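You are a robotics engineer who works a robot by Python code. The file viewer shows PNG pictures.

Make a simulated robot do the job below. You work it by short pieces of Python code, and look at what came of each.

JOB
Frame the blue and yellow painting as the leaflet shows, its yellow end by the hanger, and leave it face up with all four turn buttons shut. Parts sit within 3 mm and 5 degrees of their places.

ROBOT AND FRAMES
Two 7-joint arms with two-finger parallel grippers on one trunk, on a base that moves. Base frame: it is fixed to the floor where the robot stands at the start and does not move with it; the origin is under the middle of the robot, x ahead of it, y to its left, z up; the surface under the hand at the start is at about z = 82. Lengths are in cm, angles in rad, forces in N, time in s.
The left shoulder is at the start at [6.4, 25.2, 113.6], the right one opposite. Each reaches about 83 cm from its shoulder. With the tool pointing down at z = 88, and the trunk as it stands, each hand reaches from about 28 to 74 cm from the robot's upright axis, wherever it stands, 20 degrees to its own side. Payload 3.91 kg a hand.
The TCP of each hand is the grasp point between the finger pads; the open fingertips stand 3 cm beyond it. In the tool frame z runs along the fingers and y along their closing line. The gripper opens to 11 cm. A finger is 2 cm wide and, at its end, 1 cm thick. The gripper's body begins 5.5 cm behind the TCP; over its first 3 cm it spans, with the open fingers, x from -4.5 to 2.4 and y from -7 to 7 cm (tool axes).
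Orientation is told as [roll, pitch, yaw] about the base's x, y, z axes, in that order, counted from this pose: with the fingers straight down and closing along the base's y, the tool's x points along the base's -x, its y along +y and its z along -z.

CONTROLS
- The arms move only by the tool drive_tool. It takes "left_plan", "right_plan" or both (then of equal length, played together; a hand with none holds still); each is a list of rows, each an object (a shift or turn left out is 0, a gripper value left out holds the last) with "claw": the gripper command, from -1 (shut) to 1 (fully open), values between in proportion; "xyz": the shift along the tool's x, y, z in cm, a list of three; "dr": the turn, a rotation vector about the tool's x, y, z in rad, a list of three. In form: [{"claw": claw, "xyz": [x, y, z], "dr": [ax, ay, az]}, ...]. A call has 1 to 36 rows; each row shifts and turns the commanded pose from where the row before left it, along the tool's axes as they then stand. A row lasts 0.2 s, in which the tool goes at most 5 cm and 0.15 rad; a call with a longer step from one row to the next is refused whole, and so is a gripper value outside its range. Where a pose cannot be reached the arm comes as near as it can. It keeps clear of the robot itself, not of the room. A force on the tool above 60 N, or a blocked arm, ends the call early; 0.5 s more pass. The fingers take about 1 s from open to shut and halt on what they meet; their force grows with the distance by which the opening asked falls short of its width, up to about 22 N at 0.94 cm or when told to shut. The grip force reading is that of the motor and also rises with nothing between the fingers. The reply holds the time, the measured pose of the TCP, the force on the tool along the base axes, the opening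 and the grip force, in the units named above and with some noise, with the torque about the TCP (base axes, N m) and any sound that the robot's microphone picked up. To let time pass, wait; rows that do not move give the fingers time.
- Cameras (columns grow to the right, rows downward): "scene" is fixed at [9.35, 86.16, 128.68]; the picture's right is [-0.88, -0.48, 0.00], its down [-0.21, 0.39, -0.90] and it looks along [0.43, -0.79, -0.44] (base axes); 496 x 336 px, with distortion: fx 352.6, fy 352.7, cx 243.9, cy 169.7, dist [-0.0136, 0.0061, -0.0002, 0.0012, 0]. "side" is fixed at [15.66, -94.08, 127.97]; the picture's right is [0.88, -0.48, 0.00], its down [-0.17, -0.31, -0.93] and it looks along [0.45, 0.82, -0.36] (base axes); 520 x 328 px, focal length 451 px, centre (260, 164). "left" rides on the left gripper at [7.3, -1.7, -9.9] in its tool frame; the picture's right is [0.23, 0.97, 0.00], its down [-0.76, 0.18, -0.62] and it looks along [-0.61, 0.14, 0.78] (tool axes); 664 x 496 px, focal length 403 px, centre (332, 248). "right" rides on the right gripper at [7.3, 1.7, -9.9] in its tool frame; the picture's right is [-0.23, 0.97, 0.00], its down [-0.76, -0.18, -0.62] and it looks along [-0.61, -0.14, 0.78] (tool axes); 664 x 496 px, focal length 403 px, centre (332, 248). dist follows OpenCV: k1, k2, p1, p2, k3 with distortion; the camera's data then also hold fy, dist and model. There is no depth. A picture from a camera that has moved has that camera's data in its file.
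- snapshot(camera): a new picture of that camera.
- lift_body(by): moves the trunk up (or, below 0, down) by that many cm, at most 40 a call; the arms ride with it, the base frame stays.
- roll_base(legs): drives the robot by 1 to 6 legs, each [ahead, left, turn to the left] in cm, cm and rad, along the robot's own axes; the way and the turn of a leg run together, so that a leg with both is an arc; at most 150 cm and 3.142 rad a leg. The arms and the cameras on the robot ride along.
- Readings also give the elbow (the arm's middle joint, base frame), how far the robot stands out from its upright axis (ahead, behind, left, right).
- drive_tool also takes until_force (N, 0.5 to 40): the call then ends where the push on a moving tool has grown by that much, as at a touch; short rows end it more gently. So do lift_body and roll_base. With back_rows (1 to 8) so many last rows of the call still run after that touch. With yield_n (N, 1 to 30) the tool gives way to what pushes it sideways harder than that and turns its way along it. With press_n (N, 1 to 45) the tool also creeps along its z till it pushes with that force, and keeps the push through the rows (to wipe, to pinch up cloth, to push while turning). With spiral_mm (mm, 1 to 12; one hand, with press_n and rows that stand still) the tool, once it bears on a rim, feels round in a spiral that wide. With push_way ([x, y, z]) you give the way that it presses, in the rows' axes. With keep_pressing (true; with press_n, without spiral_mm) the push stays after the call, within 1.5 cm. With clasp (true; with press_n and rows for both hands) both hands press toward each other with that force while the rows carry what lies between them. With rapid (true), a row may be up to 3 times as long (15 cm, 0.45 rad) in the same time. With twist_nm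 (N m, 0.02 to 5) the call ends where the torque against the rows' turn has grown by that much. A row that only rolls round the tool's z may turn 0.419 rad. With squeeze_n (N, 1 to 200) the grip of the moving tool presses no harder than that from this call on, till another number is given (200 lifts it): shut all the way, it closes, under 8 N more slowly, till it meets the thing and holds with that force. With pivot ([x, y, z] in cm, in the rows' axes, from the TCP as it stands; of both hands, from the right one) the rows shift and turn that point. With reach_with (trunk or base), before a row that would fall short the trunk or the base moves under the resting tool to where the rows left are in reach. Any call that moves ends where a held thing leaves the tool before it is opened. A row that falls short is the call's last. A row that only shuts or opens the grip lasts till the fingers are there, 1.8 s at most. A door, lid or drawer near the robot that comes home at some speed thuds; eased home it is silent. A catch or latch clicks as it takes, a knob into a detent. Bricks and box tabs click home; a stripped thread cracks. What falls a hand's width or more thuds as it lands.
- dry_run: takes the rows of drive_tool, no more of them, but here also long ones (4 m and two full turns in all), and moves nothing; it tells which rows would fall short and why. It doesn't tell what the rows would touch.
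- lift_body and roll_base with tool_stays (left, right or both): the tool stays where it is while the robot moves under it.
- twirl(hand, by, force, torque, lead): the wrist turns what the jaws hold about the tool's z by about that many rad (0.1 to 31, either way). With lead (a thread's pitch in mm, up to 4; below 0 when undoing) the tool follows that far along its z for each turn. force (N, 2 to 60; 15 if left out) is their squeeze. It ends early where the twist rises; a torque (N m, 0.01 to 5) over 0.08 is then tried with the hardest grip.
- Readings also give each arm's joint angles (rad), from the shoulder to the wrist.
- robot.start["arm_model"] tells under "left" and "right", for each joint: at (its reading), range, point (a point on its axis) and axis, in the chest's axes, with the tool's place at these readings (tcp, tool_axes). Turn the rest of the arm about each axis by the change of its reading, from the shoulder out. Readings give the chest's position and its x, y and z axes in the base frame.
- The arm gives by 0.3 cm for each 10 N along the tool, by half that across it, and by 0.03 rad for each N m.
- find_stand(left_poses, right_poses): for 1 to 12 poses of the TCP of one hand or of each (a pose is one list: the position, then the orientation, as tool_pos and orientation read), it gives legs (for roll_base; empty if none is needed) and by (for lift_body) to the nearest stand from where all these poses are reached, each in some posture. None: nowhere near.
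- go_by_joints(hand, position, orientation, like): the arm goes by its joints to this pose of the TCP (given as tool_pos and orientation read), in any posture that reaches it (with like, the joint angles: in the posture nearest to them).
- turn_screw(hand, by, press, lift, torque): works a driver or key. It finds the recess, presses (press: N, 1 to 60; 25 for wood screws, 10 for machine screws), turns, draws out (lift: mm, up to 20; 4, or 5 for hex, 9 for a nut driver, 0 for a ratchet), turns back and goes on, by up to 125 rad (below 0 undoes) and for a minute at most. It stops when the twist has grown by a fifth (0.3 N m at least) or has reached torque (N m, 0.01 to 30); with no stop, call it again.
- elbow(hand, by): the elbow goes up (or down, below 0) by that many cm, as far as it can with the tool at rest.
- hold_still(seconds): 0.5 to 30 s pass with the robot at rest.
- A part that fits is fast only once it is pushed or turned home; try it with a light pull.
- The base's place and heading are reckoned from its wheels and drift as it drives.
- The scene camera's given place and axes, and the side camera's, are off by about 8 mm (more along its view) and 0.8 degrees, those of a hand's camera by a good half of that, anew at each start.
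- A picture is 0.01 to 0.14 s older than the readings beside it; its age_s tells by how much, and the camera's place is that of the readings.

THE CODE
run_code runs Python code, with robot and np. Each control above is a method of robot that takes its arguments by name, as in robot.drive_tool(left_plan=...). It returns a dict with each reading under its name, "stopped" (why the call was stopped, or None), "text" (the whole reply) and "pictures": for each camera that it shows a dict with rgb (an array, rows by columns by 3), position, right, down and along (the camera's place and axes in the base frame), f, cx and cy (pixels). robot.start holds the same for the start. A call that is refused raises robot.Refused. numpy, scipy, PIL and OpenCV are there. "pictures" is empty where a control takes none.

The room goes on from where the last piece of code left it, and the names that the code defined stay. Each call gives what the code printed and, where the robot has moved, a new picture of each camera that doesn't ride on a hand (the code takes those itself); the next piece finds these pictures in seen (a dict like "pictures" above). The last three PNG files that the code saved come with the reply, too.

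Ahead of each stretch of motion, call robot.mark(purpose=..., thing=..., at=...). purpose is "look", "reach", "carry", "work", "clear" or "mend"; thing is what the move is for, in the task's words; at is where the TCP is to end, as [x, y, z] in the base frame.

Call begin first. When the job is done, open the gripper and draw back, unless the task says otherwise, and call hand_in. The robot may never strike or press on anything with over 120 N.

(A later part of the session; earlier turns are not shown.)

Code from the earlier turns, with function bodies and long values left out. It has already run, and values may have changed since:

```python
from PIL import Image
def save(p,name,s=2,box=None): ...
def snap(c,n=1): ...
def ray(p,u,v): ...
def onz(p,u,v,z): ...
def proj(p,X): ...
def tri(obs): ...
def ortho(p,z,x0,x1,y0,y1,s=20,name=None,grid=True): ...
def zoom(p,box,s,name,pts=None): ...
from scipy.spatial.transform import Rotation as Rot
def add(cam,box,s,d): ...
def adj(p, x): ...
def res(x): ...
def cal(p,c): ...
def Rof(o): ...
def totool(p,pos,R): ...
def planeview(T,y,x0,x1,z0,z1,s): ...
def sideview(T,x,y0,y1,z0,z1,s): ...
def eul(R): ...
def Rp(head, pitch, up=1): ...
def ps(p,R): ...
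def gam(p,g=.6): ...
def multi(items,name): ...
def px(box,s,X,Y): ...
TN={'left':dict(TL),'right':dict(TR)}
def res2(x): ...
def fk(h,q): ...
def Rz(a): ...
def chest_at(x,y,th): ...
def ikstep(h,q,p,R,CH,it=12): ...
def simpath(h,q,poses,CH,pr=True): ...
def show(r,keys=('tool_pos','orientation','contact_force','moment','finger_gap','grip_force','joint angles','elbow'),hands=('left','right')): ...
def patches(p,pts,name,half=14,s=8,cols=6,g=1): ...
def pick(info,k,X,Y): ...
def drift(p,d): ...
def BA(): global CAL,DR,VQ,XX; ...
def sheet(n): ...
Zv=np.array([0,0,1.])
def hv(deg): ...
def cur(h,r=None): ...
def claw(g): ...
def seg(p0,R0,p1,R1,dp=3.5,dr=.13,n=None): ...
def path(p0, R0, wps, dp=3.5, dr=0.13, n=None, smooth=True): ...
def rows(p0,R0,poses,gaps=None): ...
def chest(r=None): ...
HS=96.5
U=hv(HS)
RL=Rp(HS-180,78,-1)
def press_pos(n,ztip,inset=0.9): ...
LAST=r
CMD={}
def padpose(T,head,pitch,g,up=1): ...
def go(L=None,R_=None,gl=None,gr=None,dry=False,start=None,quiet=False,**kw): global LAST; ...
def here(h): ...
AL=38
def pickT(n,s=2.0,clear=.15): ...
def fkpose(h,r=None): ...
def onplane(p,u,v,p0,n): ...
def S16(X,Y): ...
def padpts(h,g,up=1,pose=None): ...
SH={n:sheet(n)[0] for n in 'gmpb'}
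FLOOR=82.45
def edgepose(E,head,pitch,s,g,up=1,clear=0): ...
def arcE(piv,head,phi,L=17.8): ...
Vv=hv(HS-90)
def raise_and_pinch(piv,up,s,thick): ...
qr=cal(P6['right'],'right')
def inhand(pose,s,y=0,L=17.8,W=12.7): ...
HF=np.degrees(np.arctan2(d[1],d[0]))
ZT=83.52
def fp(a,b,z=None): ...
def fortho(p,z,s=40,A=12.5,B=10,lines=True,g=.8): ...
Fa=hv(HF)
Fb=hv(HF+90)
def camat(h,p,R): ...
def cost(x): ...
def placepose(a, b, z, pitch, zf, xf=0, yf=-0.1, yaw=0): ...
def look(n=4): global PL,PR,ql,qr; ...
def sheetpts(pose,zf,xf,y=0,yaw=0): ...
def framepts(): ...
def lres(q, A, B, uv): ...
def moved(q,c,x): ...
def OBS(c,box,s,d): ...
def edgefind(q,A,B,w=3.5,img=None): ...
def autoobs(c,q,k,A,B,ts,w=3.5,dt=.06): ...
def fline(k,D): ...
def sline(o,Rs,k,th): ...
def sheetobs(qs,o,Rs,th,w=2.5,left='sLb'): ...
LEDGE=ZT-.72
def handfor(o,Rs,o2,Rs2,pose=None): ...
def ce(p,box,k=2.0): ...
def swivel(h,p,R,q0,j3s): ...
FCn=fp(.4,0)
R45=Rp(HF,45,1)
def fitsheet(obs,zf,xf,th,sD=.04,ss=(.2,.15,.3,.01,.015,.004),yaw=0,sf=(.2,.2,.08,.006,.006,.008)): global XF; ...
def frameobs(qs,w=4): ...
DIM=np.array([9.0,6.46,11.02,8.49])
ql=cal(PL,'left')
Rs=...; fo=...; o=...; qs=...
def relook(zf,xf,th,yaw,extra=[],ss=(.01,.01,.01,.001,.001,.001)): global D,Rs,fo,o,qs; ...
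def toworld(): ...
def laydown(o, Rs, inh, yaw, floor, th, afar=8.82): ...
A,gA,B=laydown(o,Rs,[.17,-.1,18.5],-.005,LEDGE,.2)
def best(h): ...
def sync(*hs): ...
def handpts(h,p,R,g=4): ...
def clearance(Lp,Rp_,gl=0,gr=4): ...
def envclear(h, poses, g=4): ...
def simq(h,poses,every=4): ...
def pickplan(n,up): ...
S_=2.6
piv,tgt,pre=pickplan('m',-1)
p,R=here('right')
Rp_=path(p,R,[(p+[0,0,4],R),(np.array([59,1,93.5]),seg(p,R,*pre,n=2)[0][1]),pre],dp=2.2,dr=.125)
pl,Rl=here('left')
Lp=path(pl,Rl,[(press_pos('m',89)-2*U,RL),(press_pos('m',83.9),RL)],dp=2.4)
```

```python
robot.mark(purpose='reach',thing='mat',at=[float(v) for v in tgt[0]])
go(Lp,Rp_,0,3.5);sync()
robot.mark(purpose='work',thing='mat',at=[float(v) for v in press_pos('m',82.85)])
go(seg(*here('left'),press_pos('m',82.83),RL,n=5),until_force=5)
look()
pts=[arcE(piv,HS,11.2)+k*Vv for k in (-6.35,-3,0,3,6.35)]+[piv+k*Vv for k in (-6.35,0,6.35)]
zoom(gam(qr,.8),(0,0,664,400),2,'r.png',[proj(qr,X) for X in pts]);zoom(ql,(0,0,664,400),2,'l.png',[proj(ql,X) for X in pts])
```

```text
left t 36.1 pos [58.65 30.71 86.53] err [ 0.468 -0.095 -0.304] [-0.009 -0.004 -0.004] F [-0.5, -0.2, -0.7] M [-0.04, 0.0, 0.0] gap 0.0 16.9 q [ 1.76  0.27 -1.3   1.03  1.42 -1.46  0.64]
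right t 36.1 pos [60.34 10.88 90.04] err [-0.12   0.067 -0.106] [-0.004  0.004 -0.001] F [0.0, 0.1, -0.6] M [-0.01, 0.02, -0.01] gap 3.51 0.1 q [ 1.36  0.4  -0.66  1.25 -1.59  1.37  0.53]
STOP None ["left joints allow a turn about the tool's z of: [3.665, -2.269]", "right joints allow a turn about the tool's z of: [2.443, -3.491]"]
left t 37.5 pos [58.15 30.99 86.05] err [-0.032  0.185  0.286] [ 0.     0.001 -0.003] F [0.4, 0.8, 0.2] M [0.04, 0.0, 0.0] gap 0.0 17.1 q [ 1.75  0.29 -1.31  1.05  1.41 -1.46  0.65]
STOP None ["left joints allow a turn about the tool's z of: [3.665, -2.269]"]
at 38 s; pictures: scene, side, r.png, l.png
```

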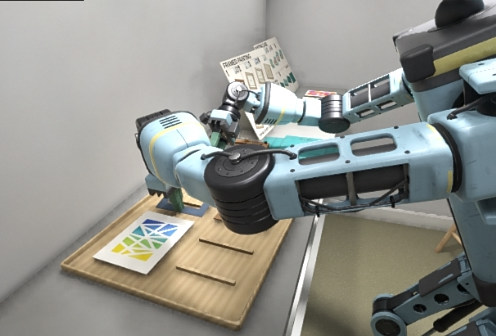

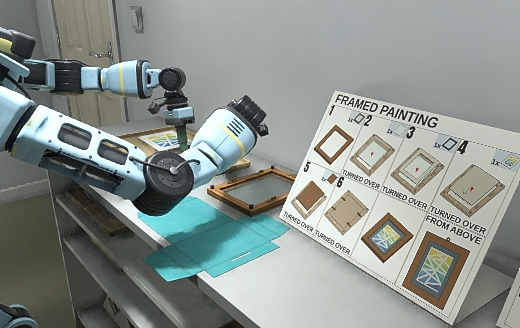

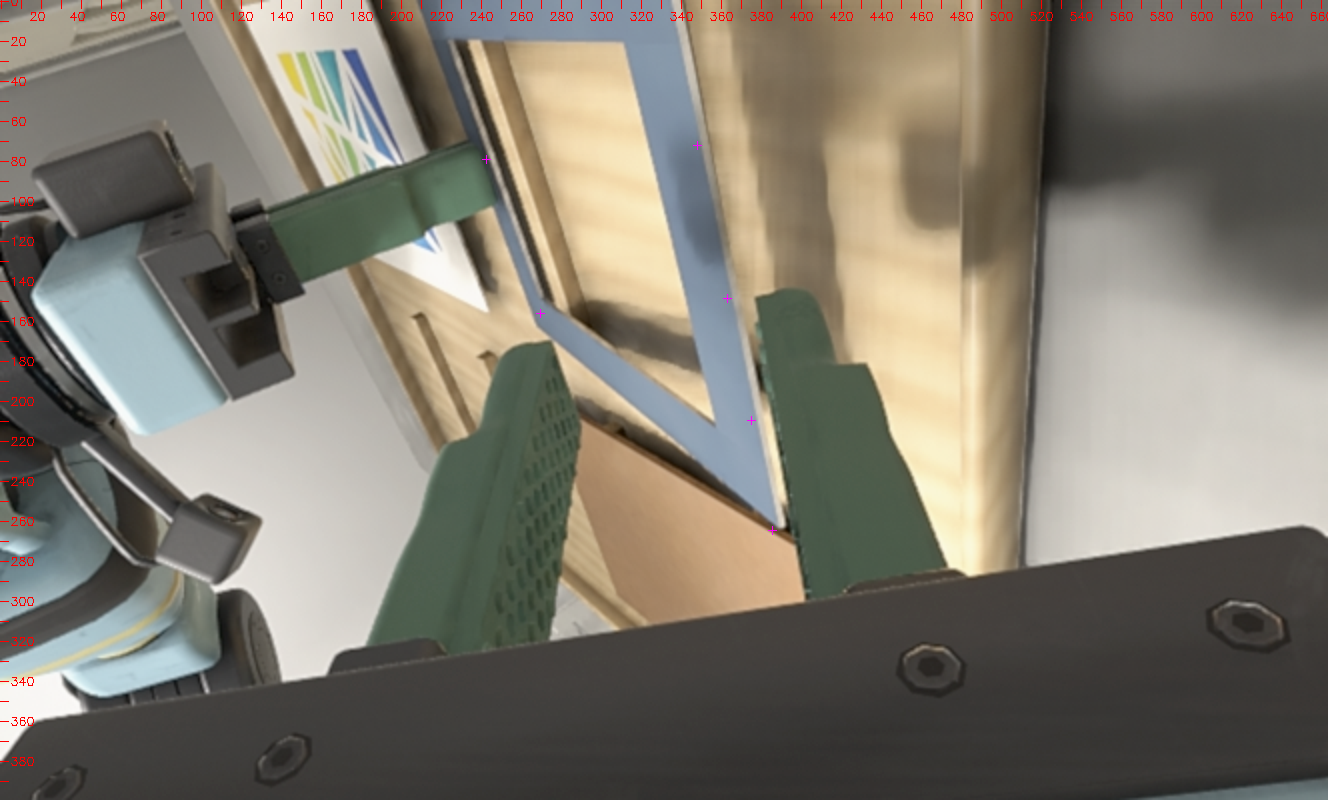

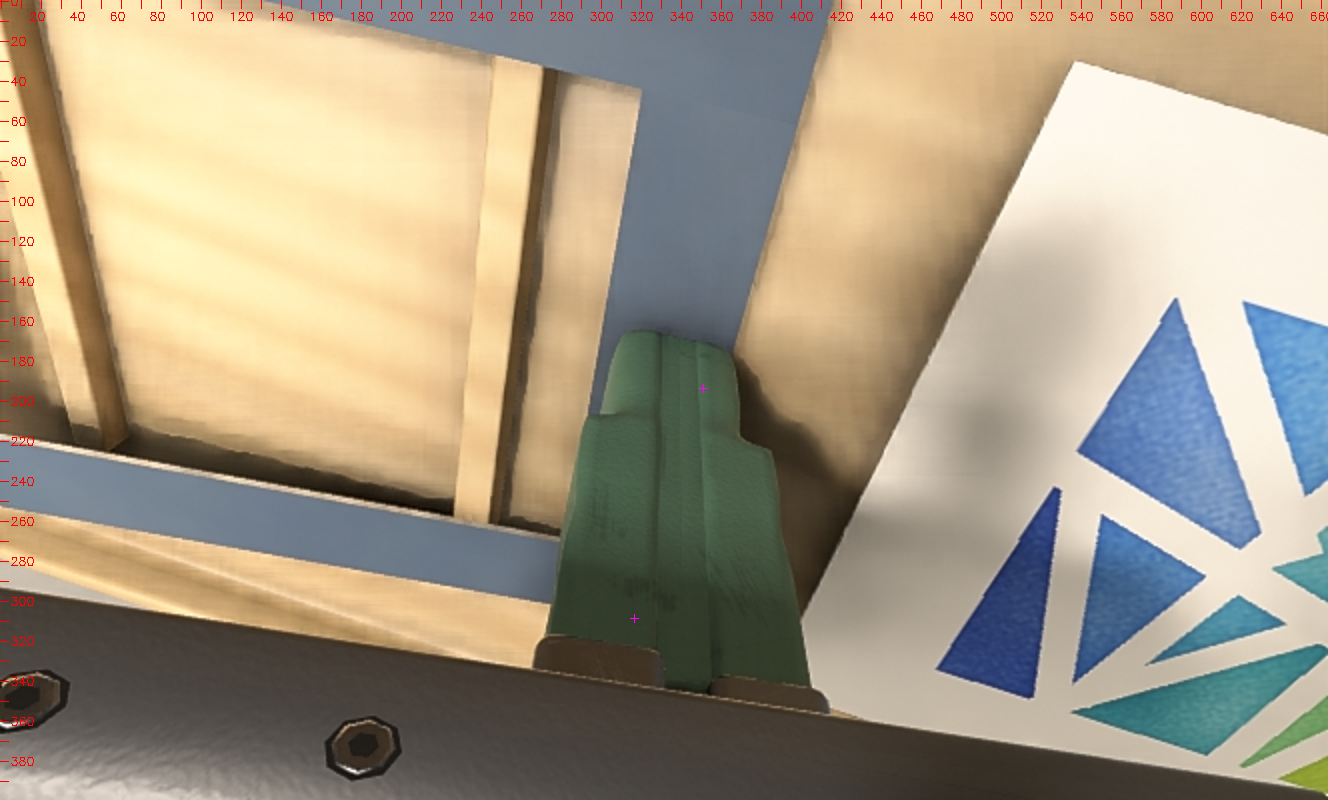

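```python
for X,Y in [(680,5),(712,145),(750,320),(788,525)]: print(onplane(qr,X/2-.5,Y/2-.5,SH['m']-8.65*U,U))
print('corner',onplane(qr,783/2-.5,529/2-.5,SH['m']-8.65*U,U)-(arcE(piv,HS,10)-6.35*Vv))
print('far edge',[(onz(ql,X/2-.5,Y/2-.5,82.75)-SH['m'])@U for X,Y in [(835,5),(738,340)]])
zE=onplane(qr,750/2-.5,320/2-.5,SH['m']-8.65*U,U)[2];ph=np.degrees(np.arcsin((zE-FLOOR)/17.8));print(ph)
S_=2.5
tgt=edgepose(arcE(piv,HS,ph),HS,AL,S_,3.5,-1,clear=.22)
print('lowest tip corner',tgt[0]+tgt[1]@[0,2.75,3])
assert 8.8<ph<11.5
robot.mark(purpose='reach',thing='mat',at=[float(v) for v in tgt[0]])
go(None,[(tgt[0]-3.3*tgt[1][:,2],tgt[1])]+seg(tgt[0]-3.3*tgt[1][:,2],tgt[1],*tgt,n=3))
look();zoom(gam(qr,.8),(0,0,664,400),2,'r.png',[proj(qr,arcE(piv,HS,ph)+k*Vv) for k in (-6.35,-3,0,3,6.35)])
```

```text
[65.281 14.229 85.761]
[63.037 13.973 85.636]
[59.466 13.566 85.488]
[53.72  12.912 85.448]
corner [-0.116 -0.004  0.085]
far edge [np.float64(9.098732434459597), np.float64(9.214482300517151)]
9.826207722781122
lowest tip corner [60.002 14.835 82.987]
right t 38.7 pos [60.05 14.26 86.91] err [-0.028  0.092 -0.091] [-0.002 -0.007 -0.001] F [1.1, 0.0, -0.1] M [0.01, 0.03, -0.05] gap 3.51 0.0 q [ 1.35  0.32 -0.7   1.18 -1.64  1.3   0.49]
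STOP None ["right joints allow a turn about the tool's z of: [2.443, -3.491]"]
at 39 s; pictures: scene, side, r.png
```

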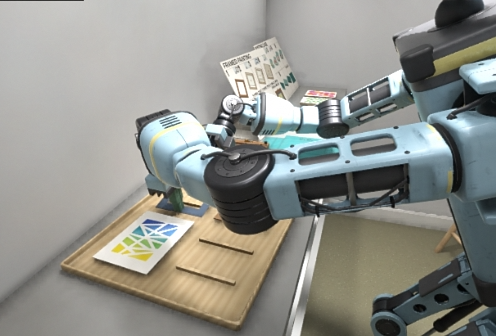

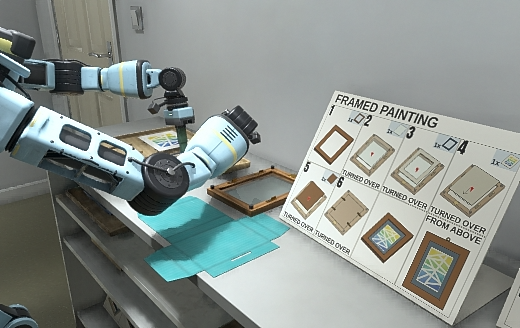

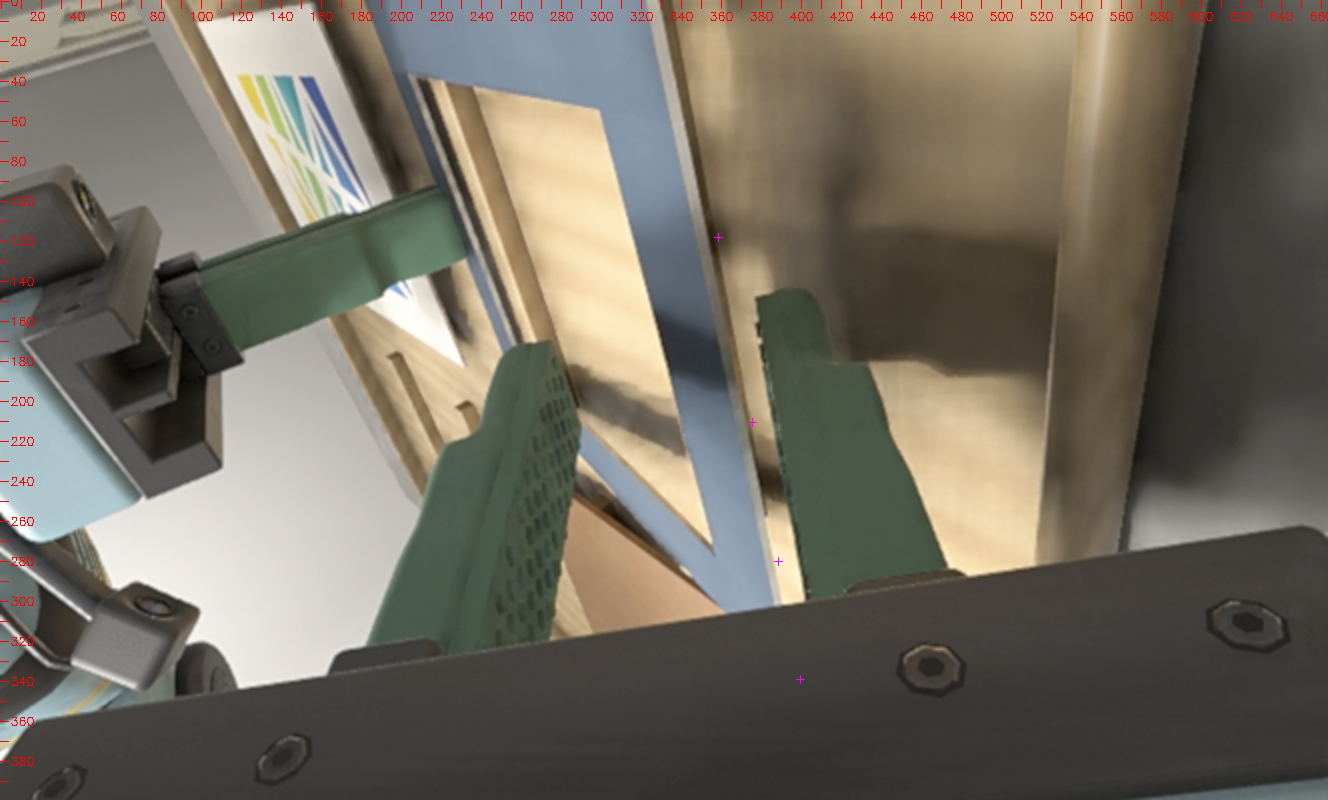

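```python
def raise_and_pinch(piv,up,s,thick,ph):
    pl,Rl=here('left')
    dz=[.1,.7,2,3.5,5,6.5,7.5,8,8]
    Lp=[(pl+Zv*d+U*d*.3,Rl) for d in dz]
    Rp_=[edgepose(arcE(piv,HS,a),HS,AL,s,3.5,up) for a in [ph,ph+.8,13.5,16.5,20,24,28,31]]
    Rp_.append(edgepose(arcE(piv,HS,AL+.6),HS,AL,s,thick,up))
    return go(Lp,Rp_+[Rp_[-1]]*3,None,[3.5]*9+[0]*3)
piv=piv+.25*U
robot.mark(purpose='reach',thing='mat',at=[float(v) for v in edgepose(arcE(piv,HS,AL+.6),HS,AL,S_,.14,-1)[0]])
raise_and_pinch(piv,-1,S_,.14,ph);sync();look()
pts=sheetpts(here('right'),18.45,0)
zoom(gam(qr,.8),(0,0,664,400),2,'r.png',[proj(qr,X) for X in pts]);zoom(ql,(0,0,664,400),2,'l.png',[proj(ql,X) for X in pts])
```

```text
left t 41.9 pos [57.71 33.18 93.89] err [-0.2   -0.01   0.126] [ 0.     0.001 -0.003] F [0.0, 0.6, 0.2] M [-0.02, 0.03, -0.03] gap 0.0 17.1 q [ 1.86  0.36 -1.27  1.13  1.48 -1.58  0.68]
right t 41.9 pos [59.62 17.08 93.8 ] err [-0.12  -0.048 -0.118] [ 0.004 -0.009 -0.002] F [0.0, 0.8, 1.5] M [0.14, -0.02, 0.08] gap 0.06 21.8 q [ 1.44  0.29 -0.69  1.25 -1.66  1.35  0.65]
STOP None ["left joints allow a turn about the tool's z of: [3.665, -2.269]", "right joints allow a turn about the tool's z of: [2.269, -3.665]"]
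at 42 s; pictures: scene, side, r.png, l.png
```

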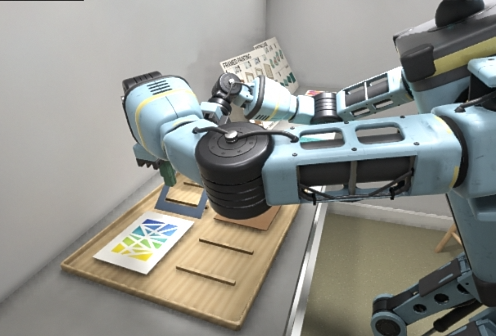

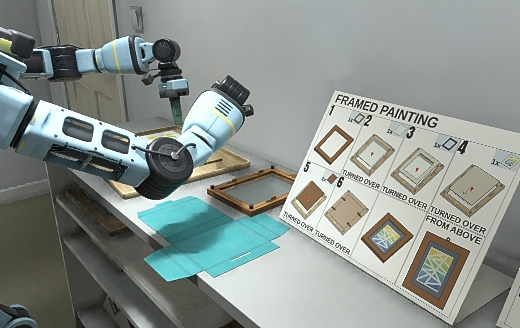

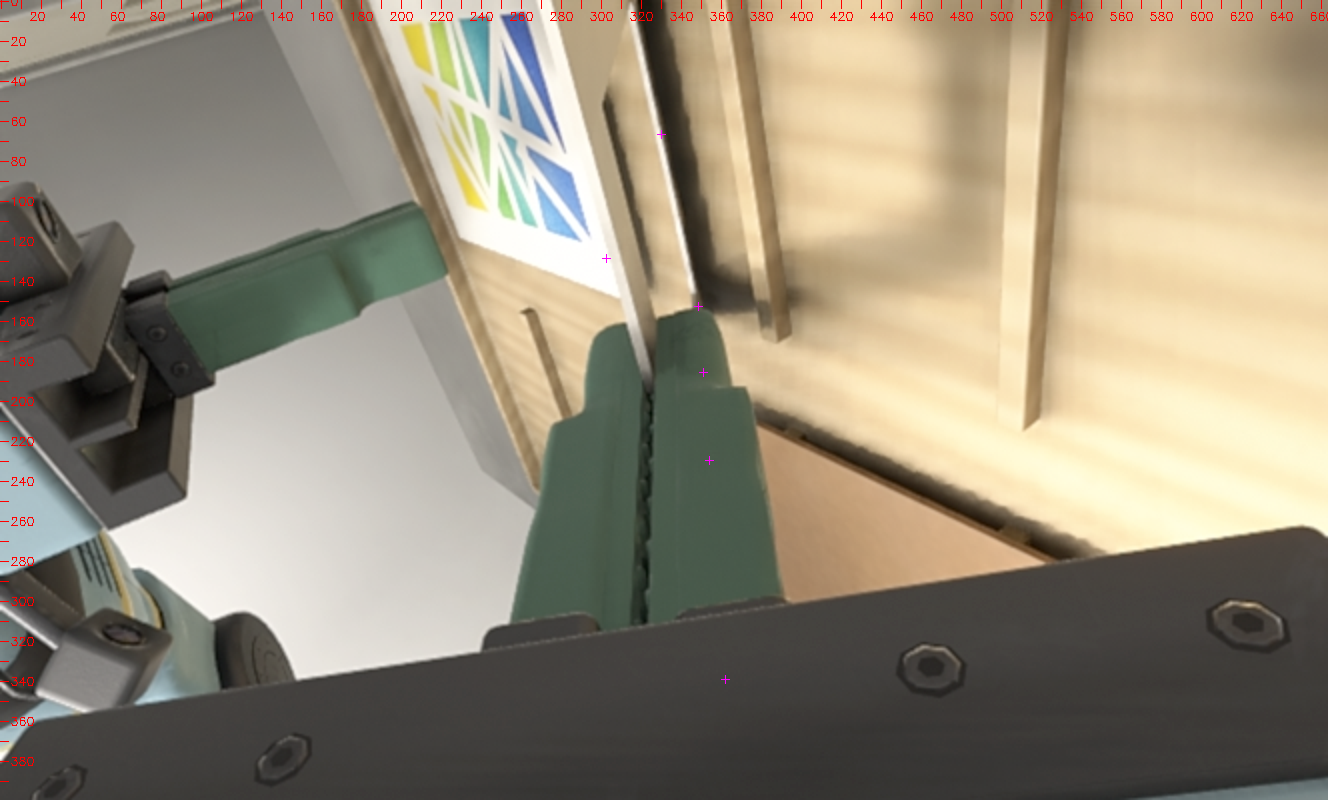

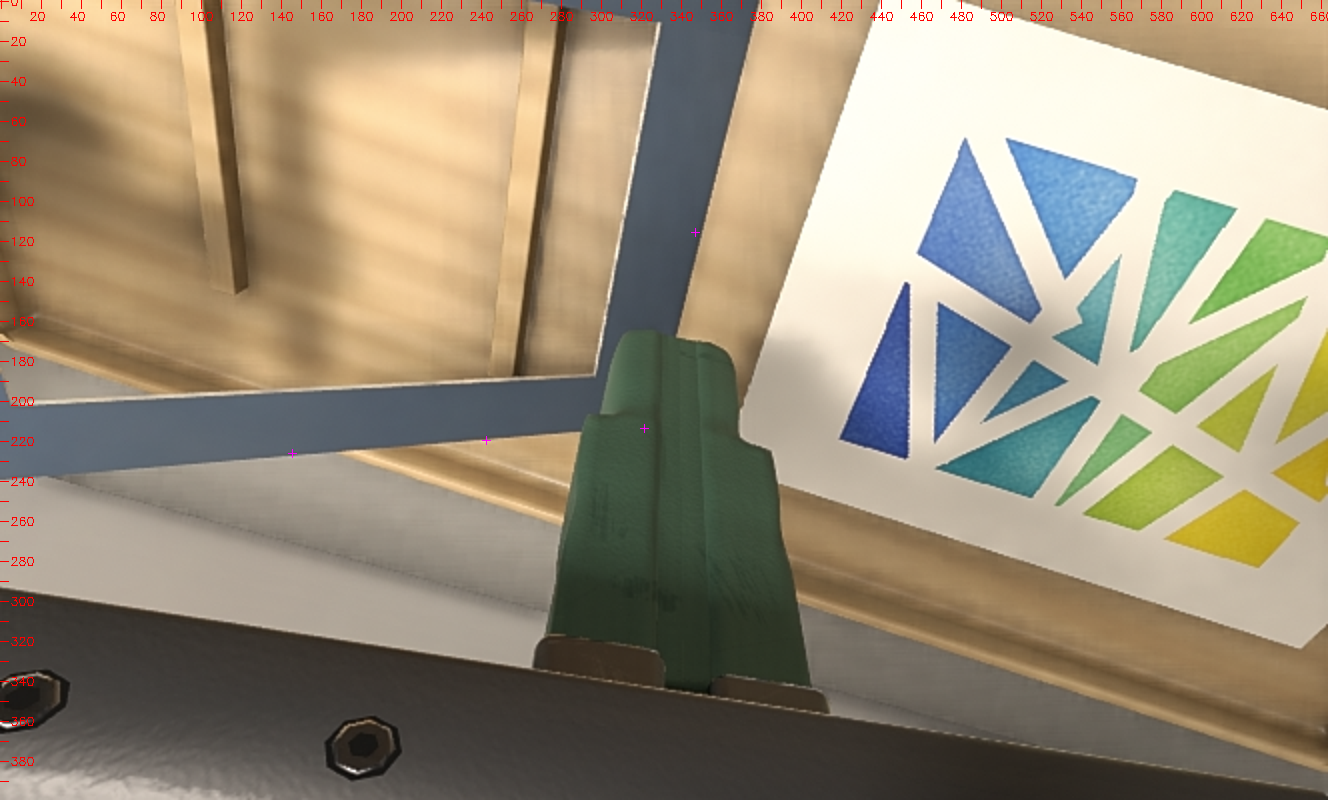

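```python
def inhand_from_left(up,th,zf0,xf0,side_ts=(.2,.35,.5,.65,.8),far_ts=(.2,.35,.5,.65)):
    p,R=here('right');y=up*th/2;S=[];Fz=[]
    X=lambda x,z:p+R@[x,y,z]
    for t in side_ts:
        e=edgefind(ql,X(xf0-up*6.35,zf0-17.8*(t-.04)),X(xf0-up*6.35,zf0-17.8*(t+.04)),7)
        if e: S.append(R.T@(onplane(ql,*e[0],X(0,0),R[:,1])-p))
    for t in far_ts:
        x=up*6.35*(1-2*t);e=edgefind(ql,X(x-.5,zf0),X(x+.5,zf0),7)
        if e: Fz.append(R.T@(onplane(ql,*e[0],X(0,0),R[:,1])-p))
    S=np.array(S);Fz=np.array(Fz);print(S[:,[0,2]].T,Fz[:,[0,2]].T)
    k,zf=np.polyfit(Fz[:,0],Fz[:,2],1);m,c=np.polyfit(S[:,2],S[:,0],1)
    print('zf',zf,'xf',m*zf+c+up*6.35,'yaw',m,-k);return zf,m*zf+c+up*6.35,(2*m-k)/3
zf,xf,yw=inhand_from_left(-1,.14,18.45,0)
def sheetcorners(p,R,zf=18.5): return np.array([p+R@[x,0,z] for x in (6.35,0,-6.35) for z in (zf,zf-9,zf-17.8)])
def carrypath(zf,xf,th,yw,via,n=None):
    p,R=here('right');Rh=R45@Rot.from_rotvec([0,-yw,0]).as_matrix();e=np.array([xf,-th/2,zf]);f0=p+R@e;f1=fp(8.2,0,ZT+.7)
    rv=Rot.from_matrix(R.T@Rh).as_rotvec();Ri=lambda t:R@Rot.from_rotvec(rv*t).as_matrix()
    P_=path(f0,R,[(f0-1.5*U+3.5*Zv,Ri(.03))]+[(np.array(v,float),Ri(t)) for v,t in via]+[(f1+3*Zv-1.5*Fa,Ri(.95)),(f1,Rh)],dp=3,dr=.13,n=n)
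    return [(f-R_@e,R_) for f,R_ in P_]
Rp_=carrypath(zf,xf,.14,yw,[([63,12,89.5],.5)])
print(len(Rp_),clearance([here('left')],Rp_,0,0),envclear('right',Rp_,0))
print('low',[round(sheetcorners(*x)[:,2].min(),1) for x in Rp_],'wall',min(((np.array([80,0,0])-sheetcorners(*x))@hv(12.3)).min() for x in Rp_))
lp,lr=handpts('left',*here('left'),0);print('left',min((np.linalg.norm(sheetcorners(*x)[:,None]-lp,axis=2)-lr).min() for x in Rp_))
print(max(np.linalg.norm(r_['xyz']) for r_ in rows(*here('right'),Rp_)));simq('right',Rp_);go(None,Rp_,dry=True)
```

```text
[[ 6.252  6.3    6.343  6.389  6.43 ]
 [14.862 12.205  9.54   6.868  4.189]] [[-3.811 -1.896  0.022  1.943]
 [18.535 18.577 18.616 18.65 ]]
zf 18.613238450890094 xf -0.15933851443417524 yaw -0.01674177095449387 -0.01987569320470125
20 [ 9.3  9.4  9.8 10.7 11.9 13.3 14.8 16.4 17.9 19.4 20.9 22.7 24.7 25.6
 26.4 27.1 27.5 27.7 27.3 26.4] wall 6.0 leaflet 12.6
low [np.float64(85.1), np.float64(85.9), np.float64(86.2), np.float64(86.5), np.float64(86.7), np.float64(86.9), np.float64(87.0), np.float64(87.0), np.float64(87.1), np.float64(87.1), np.float64(87.1), np.float64(87.1), np.float64(87.2), np.float64(87.2), np.float64(87.2), np.float64(87.1), np.float64(87.1), np.float64(87.0), np.float64(86.7), np.float64(84.3)] wall 7.3243789180468815
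left 5.139287162897104
3.4050785256617906
0 [ 1.49  0.31 -0.69  1.28 -1.65  1.4   0.67] 0.000 [ 38. -16.  99.]
4 [ 1.7   0.38 -0.8   1.32 -1.67  1.57  0.45] 0.000 [ 41. -18. 105.]
8 [ 1.82  0.51 -0.91  1.47 -1.72  1.66  0.17] 0.000 [ 40. -22. 109.]
12 [ 1.86  0.71 -1.02  1.71 -1.83  1.62 -0.13] 0.000 [ 38. -28. 110.]
16 [ 1.79  0.97 -1.1   1.94 -2.03  1.42 -0.47] 0.000 [ 34. -35. 110.]
19 [ 1.67  1.04 -1.21  2.02 -2.34  1.19 -0.6 ] 0.000 [ 31. -37. 108.]
every row is in reach
at 42 s; pictures: scene, side
```

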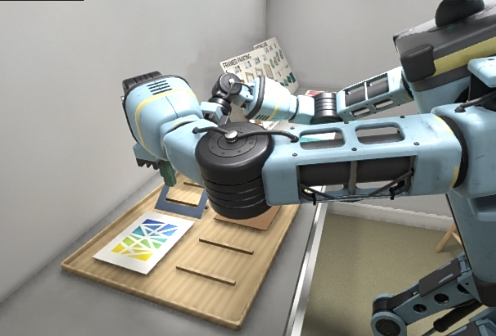

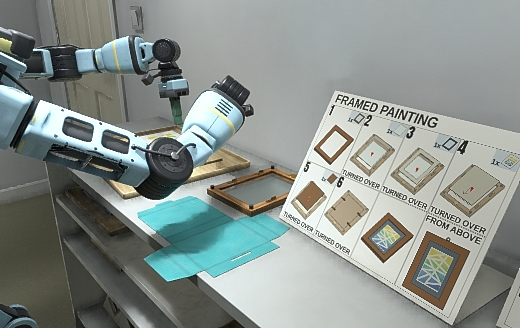

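```python
end=(Rp_[-1][0]+.3*Zv,Rp_[-1][1]);Rp_=Rp_[:-1]+[(Rp_[-2][0]*.3+end[0]*.7,seg(*Rp_[-2],*end,n=10)[6][1]),end]
robot.mark(purpose='carry',thing='mat',at=[float(v) for v in end[0]])
go(None,Rp_);sync('right');look()
def frameobs(qs,w=4):
    ob=[]
    for k,ts in dict(oF=[.15,.2,.3,.63,.68],oN=[.25,.4],oR=[.15,.38,.45],rR=[.1,.25,.45],rN=[.15,.4,.65],rL=[.15,.25]).items(): ob+=autoobs('r',qs['r'],k,*fline(k,DIM),ts,w,.03)
    print();return ob
DIM=np.array([8.99,6.44,11.03,8.5])
relook(zf,xf,.14,yw)
cp=[o+Rs@[x,y,z] for x in (6.35,0,3,-3,-6.35) for y in (0,.14) for z in (0,-17.8)]
zoom(gam(qr,.8),(0,0,440,360),3,'r.png',[proj(qs['r'],X) for X in framepts()]+[x[2] for x in fo]);zoom(qr,(290,90,380,180),12,'a.png',[proj(qs['r'],X) for X in cp])
```

```text
right t 46.5 pos [61.   -7.25 97.88] err [0.385 0.157 0.149] [-0.003  0.003 -0.002] F [0.4, 0.0, 0.2] M [-0.02, 0.0, -0.01] gap 0.06 22.3 q [ 1.55  0.99 -1.03  2.01 -2.35  1.27 -0.67]
STOP None ["right joints allow a turn about the tool's z of: [4.363, -2.443]"]
17
r rN [-1.5] | 
cost 5.63393796737822 camL [0. 0. 0. 0. 0. 0.] camR [ 0.009 -0.009 -0.141  0.     0.     0.001] 
inhand [-0.159  0.    18.613 -0.    -0.018  0.   ] D [ 9.004  6.468 11.009  8.537] world vs frame [ 0.035 -0.036 -0.06   0.002 -0.     0.011]
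bottom corners FL FR NL NR
 [[ 8.356  6.305  1.008]
 [ 8.478 -6.395  0.996]
 [-4.185  6.173 13.639]
 [-4.064 -6.526 13.627]]
at 47 s; pictures: scene, side, r.png, a.png
```

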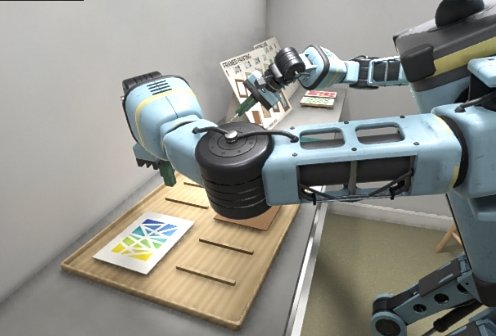

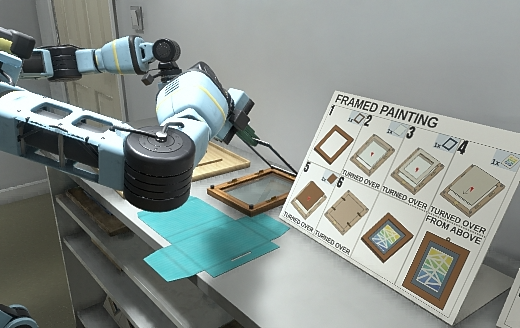

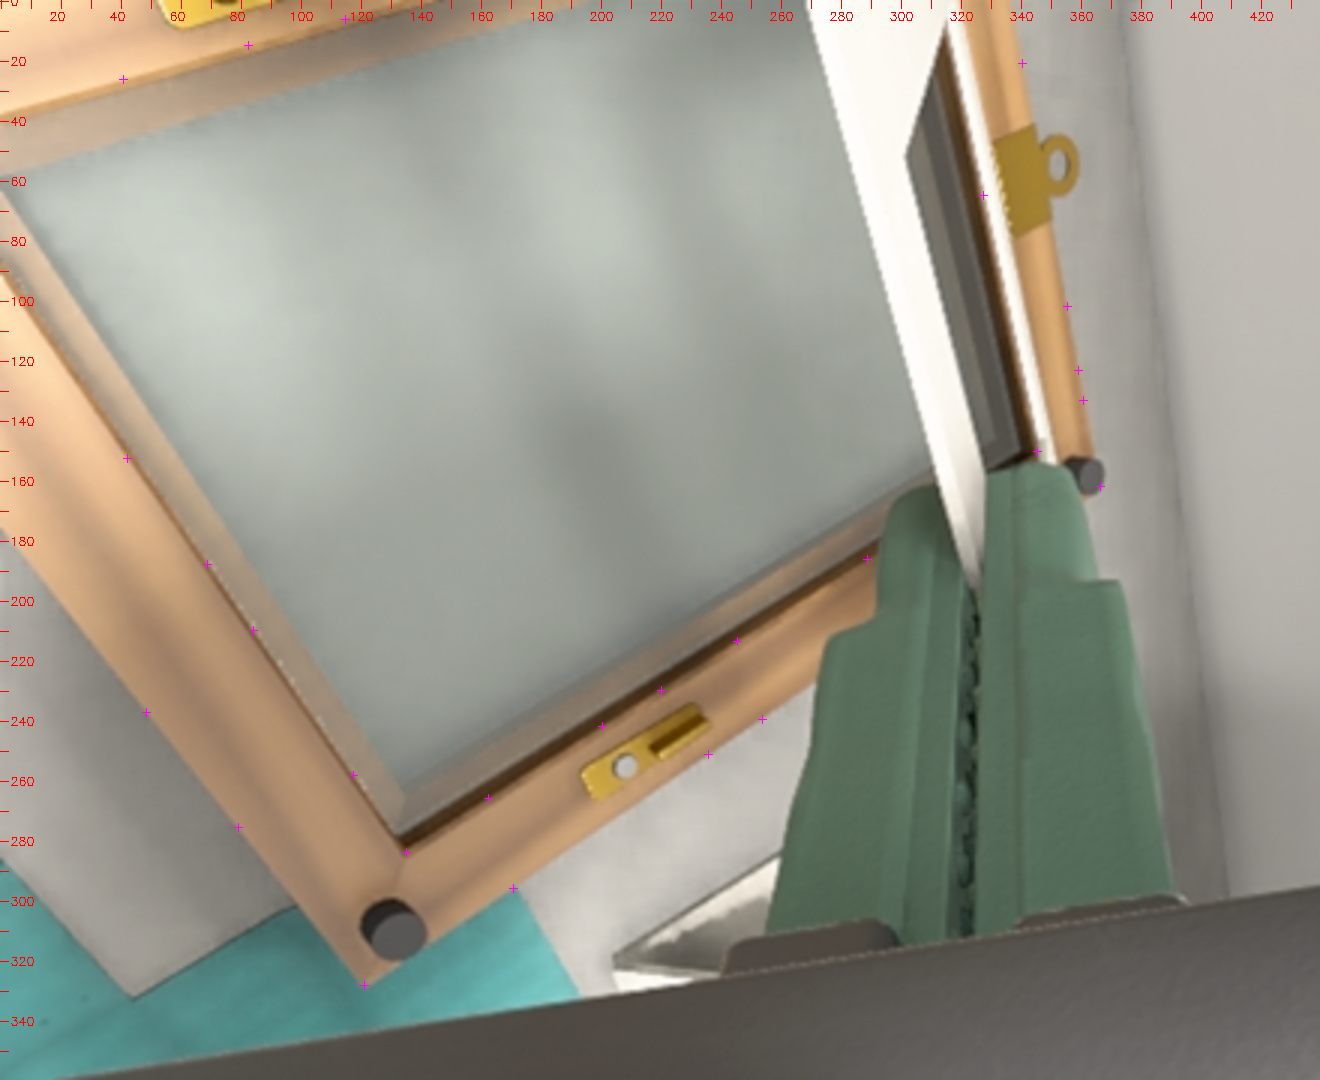

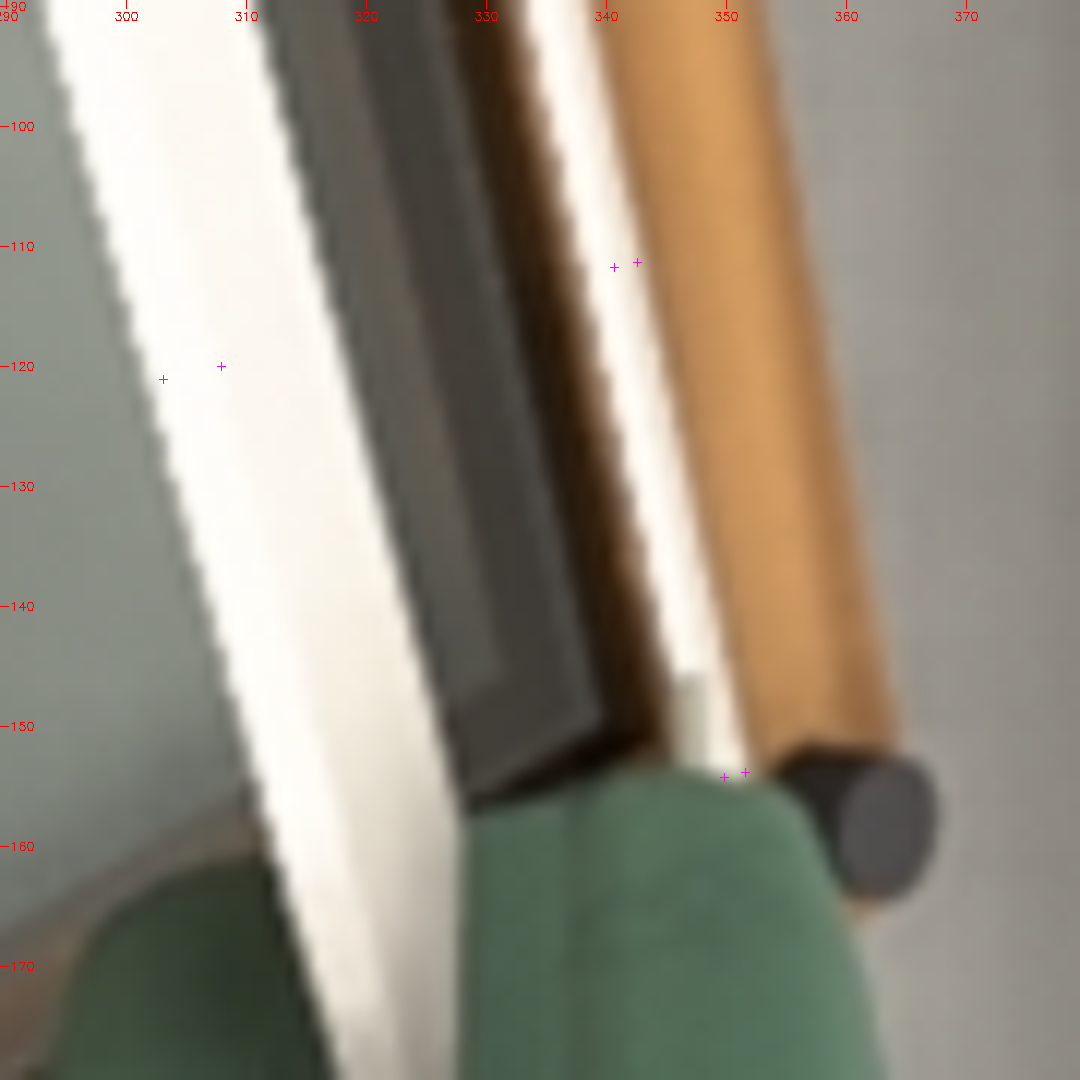

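```python
W={'FRt':[-4.45,.14,-2.35],'FRb':[-4.45,0,-2.35],'FLt':[4.45,.14,-2.35],'NLt':[4.45,.14,-15.45]}
iW=patches(qs['r'],{k:o+Rs@v for k,v in W.items()},'a.png',half=10,s=16,cols=4)
for k,v in W.items(): print(k,proj(qs['r'],o+Rs@v),'per mm x',proj(qs['r'],o+Rs@(np.array(v)+[.1,0,0]))-proj(qs['r'],o+Rs@v),'z',proj(qs['r'],o+Rs@(np.array(v)+[0,0,.1]))-proj(qs['r'],o+Rs@v))
Image.fromarray(fortho(qs['r'],ZT)).save('b.png')
```

```text
FRt [347.451 143.35 ] per mm x [-0.289 -1.34 ] z [-0.036 -0.582]
FRb [345.472 143.773] per mm x [-0.293 -1.338] z [-0.03  -0.583]
FLt [315.798  -3.424] per mm x [-0.44  -2.039] z [ 0.066 -0.206]
NLt [299.725  46.487] per mm x [-0.892 -3.532] z [ 0.225 -0.699]
at 47 s; pictures: a.png, b.png
```

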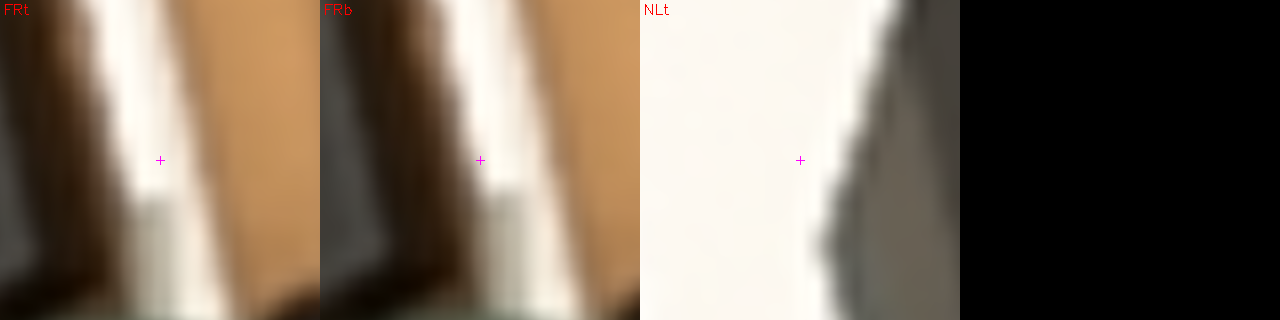

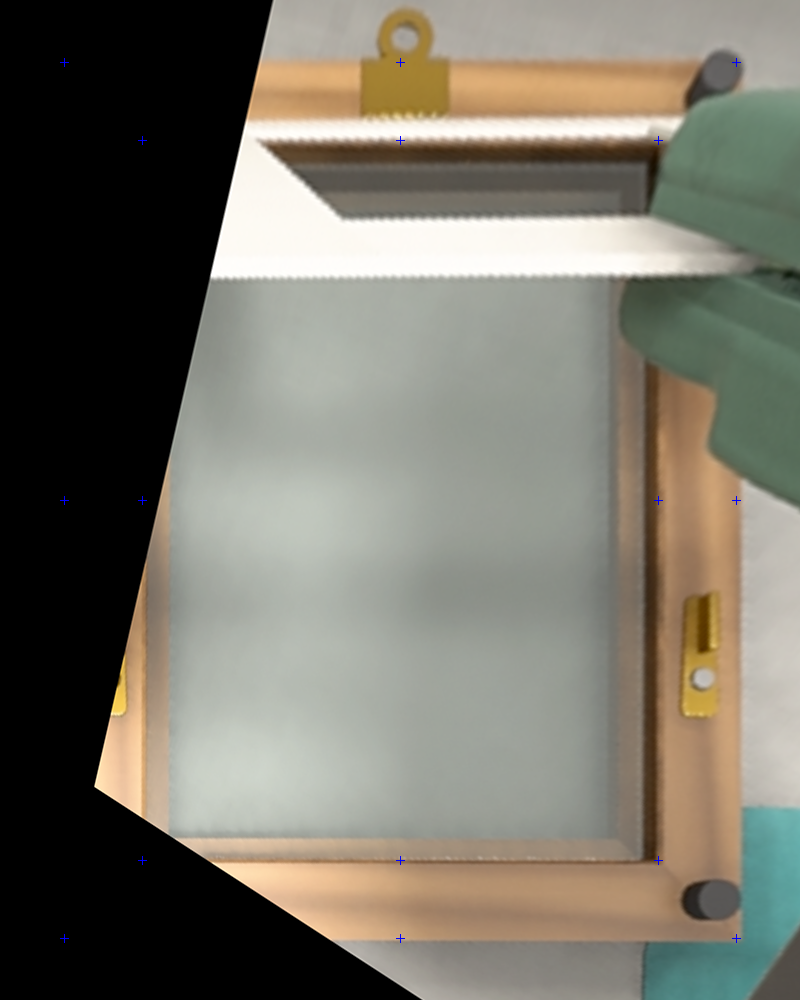

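```python
_fline=fline
def fline(k,D):
    if k=='oHL': return fp(9.6,1.1,ZT+.06),fp(10.9,1.1,ZT+.06)
    if k=='oHR': return fp(9.6,-1.1,ZT+.1),fp(10.9,-1.1,ZT+.1)
    return _fline(k,D)
FT=dict(oF=[.15,.2,.3,.63,.68],oN=[.25,.4],oR=[.15,.38,.45],rR=[.1,.25,.45,.93],rN=[.15,.4,.65],rL=[.15,.25],oHL=[.3,.5,.7],oHR=[.3,.5,.7])
def frameobs(qs,w=4):
    ob=[]
    for k,ts in FT.items(): ob+=autoobs('r',qs['r'],k,*fline(k,DIM),ts,w,.12 if 'H' in k else .03)
    print();return ob
xf=-.31
relook(zf,xf,.14,yw)
Image.fromarray(fortho(qs['r'],ZT)).save('b.png')
print(np.stack([Fa,Fb,Zv])@(onz(qs['r'],*px((290,90),12,888,826),ZT+.8)-fp(0,0)),np.stack([Fa,Fb,Zv])@(onz(qs['r'],*px((0,0),3,399,936),ZT+.8)-fp(0,0)))
```

```text
23
r rR [-1.4] | 
cost 6.8111807024462285 camL [0. 0. 0. 0. 0. 0.] camR [ 0.003 -0.006 -0.16   0.001 -0.     0.001] 
inhand [-0.31  -0.    18.613  0.    -0.018  0.   ] D [ 9.004  6.459 11.014  8.515] world vs frame [ 0.012 -0.023 -0.06   0.003 -0.002  0.017]
bottom corners FL FR NL NR
 [[ 8.301  6.226  1.009]
 [ 8.497 -6.473  0.993]
 [-4.267  6.015 13.613]
 [-4.071 -6.683 13.597]]
[10.02  -7.432  0.8  ] [-9.991 -7.447  0.8  ]
at 47 s; pictures: b.png
```

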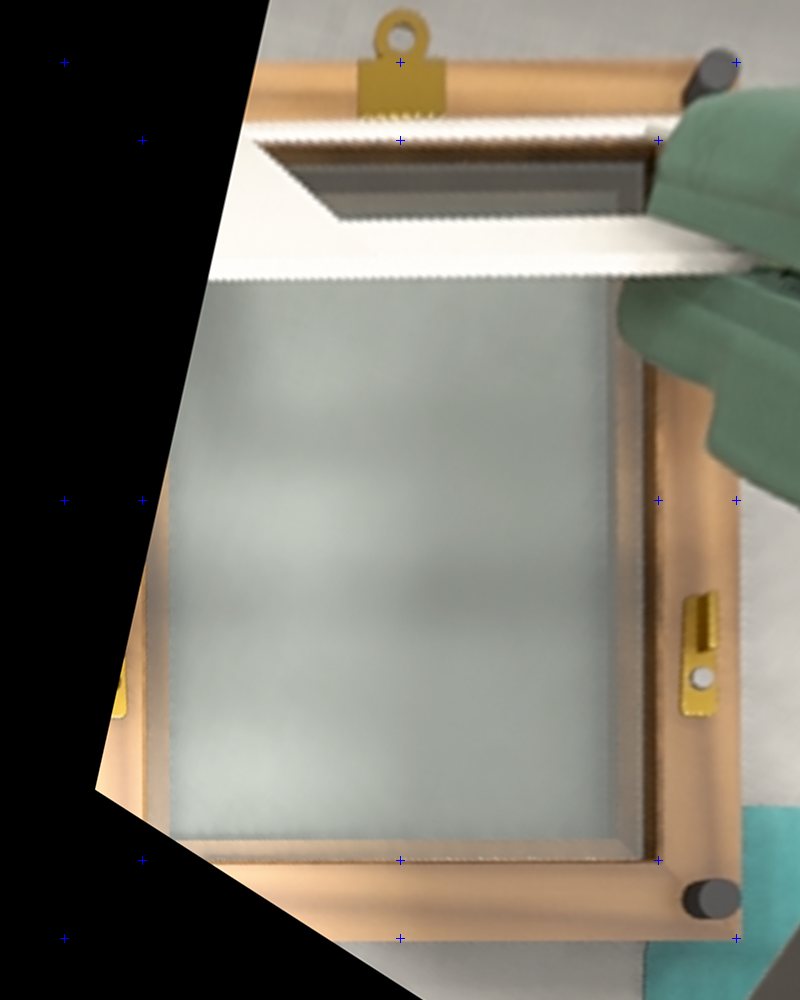

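```python
def absorb():
    global FCn,HF,Fa,Fb,XF
    FCn=FCn-np.r_[XF[22:24],0];HF=HF-np.degrees(XF[27]);Fa=hv(HF);Fb=hv(HF+90);XF=XF.copy();XF[[22,23,27]]=0;print('frame',FCn,HF)
absorb();relook(zf,xf,.14,yw)
w2=handfor(o,Rs,fp(8.45,0,ZT+.25),R45)
robot.mark(purpose='carry',thing='mat',at=[float(v) for v in w2[0]])
go(None,seg(*here('right'),*w2,n=3));look();relook(zf,xf,.14,yw)
Image.fromarray(fortho(qs['r'],ZT)).save('b.png')
```

```text
frame [65.359 -6.142 83.52 ] 11.661049665722441
18

cost 5.092726303375841 camL [0. 0. 0. 0. 0. 0.] camR [-0.001  0.001  0.055  0.     0.001  0.   ] 
inhand [-0.31   0.    18.613 -0.    -0.018  0.   ] D [ 8.981  6.367 11.03   8.5  ] world vs frame [ 0.     0.004  0.033 -0.     0.022  0.002]
bottom corners FL FR NL NR
 [[ 8.308  6.24   1.12 ]
 [ 8.52  -6.458  1.08 ]
 [-3.949  5.995 14.026]
 [-3.736 -6.703 13.986]]
right t 47.6 pos [60.54 -7.33 96.73] err [-0.023 -0.114 -0.018] [0.    0.006 0.006] F [0.3, 1.0, -0.6] M [0.03, 0.01, 0.02] gap 0.06 22.2 q [ 1.51  1.   -1.04  2.03 -2.4   1.23 -0.65]
STOP None ["right joints allow a turn about the tool's z of: [4.363, -2.618]"]
24

cost 3.8080027522301427 camL [0. 0. 0. 0. 0. 0.] camR [-0.01  -0.023 -0.076  0.001  0.001 -0.   ] 
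inhand [-0.31   0.    18.613 -0.    -0.018  0.   ] D [ 8.997  6.473 11.009  8.524] world vs frame [-0.041 -0.097 -0.044  0.004  0.001  0.   ]
bottom corners FL FR NL NR
 [[ 8.125  6.437  0.102]
 [ 8.423 -6.259  0.075]
 [-4.62   6.112 12.523]
 [-4.323 -6.585 12.496]]
at 48 s; pictures: scene, side, b.png
```

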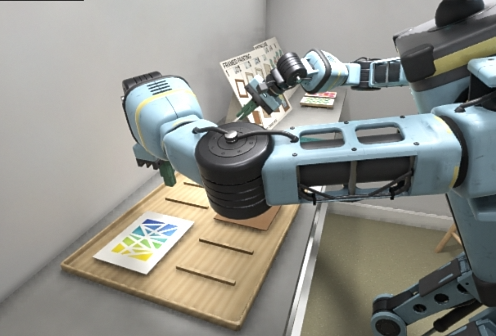

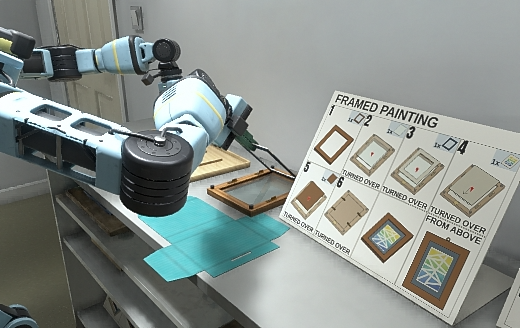

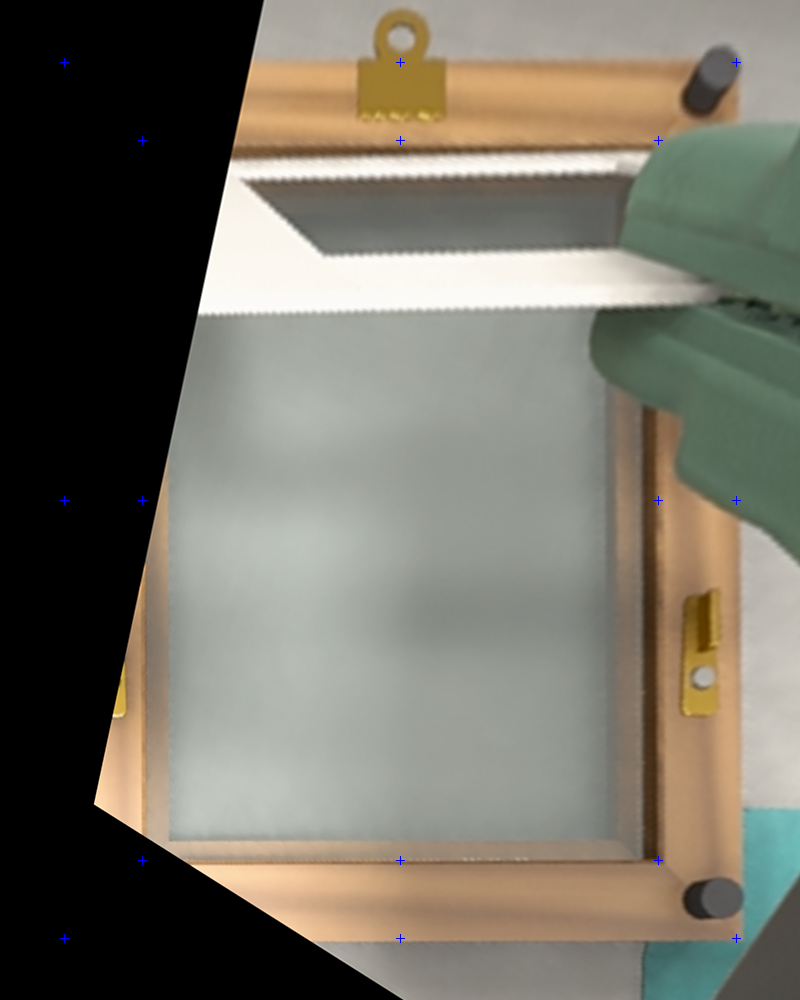

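```python
R45=Rp(HF,45,1)
w1=handfor(o,Rs,fp(8.4,0,ZT+.12),R45);w2=handfor(o,Rs,fp(8.5,0,ZT-.3),R45)
go(None,seg(*here('right'),*w1,n=2)+seg(*w1,*w2,n=3));look();relook(zf,xf,.14,yw)
cp=[o+Rs@[x,y,z] for x in (0,3,-3,-6.35) for y in (0,.14) for z in (0,)]
zoom(qr,(290,90,380,180),10,'a.png',[proj(qs['r'],X) for X in cp])
Image.fromarray(fortho(qs['r'],ZT)).save('b.png')
```

```text
right t 48.8 pos [60.77 -6.88 96.22] err [-0.133  0.013 -0.31 ] [0.    0.003 0.006] F [0.3, 0.1, 0.3] M [-0.02, 0.01, 0.0] gap 0.06 22.3 q [ 1.52  0.98 -1.04  2.02 -2.42  1.26 -0.63]
STOP None ["right joints allow a turn about the tool's z of: [4.363, -2.618]"]
24
r rR [-1.1] | 
cost 4.3767978075907 camL [0. 0. 0. 0. 0. 0.] camR [ 0.019  0.002 -0.037  0.001 -0.001  0.   ] 
inhand [-0.31  -0.    18.613  0.    -0.018 -0.   ] D [ 9.004  6.456 11.007  8.515] world vs frame [ 0.08   0.01  -0.023  0.003 -0.003  0.001]
bottom corners FL FR NL NR
 [[ 8.578  6.333 -0.464]
 [ 8.563 -6.367 -0.426]
 [-4.1    6.385 12.03 ]
 [-4.115 -6.314 12.068]]
at 49 s; pictures: scene, side, a.png, b.png
```

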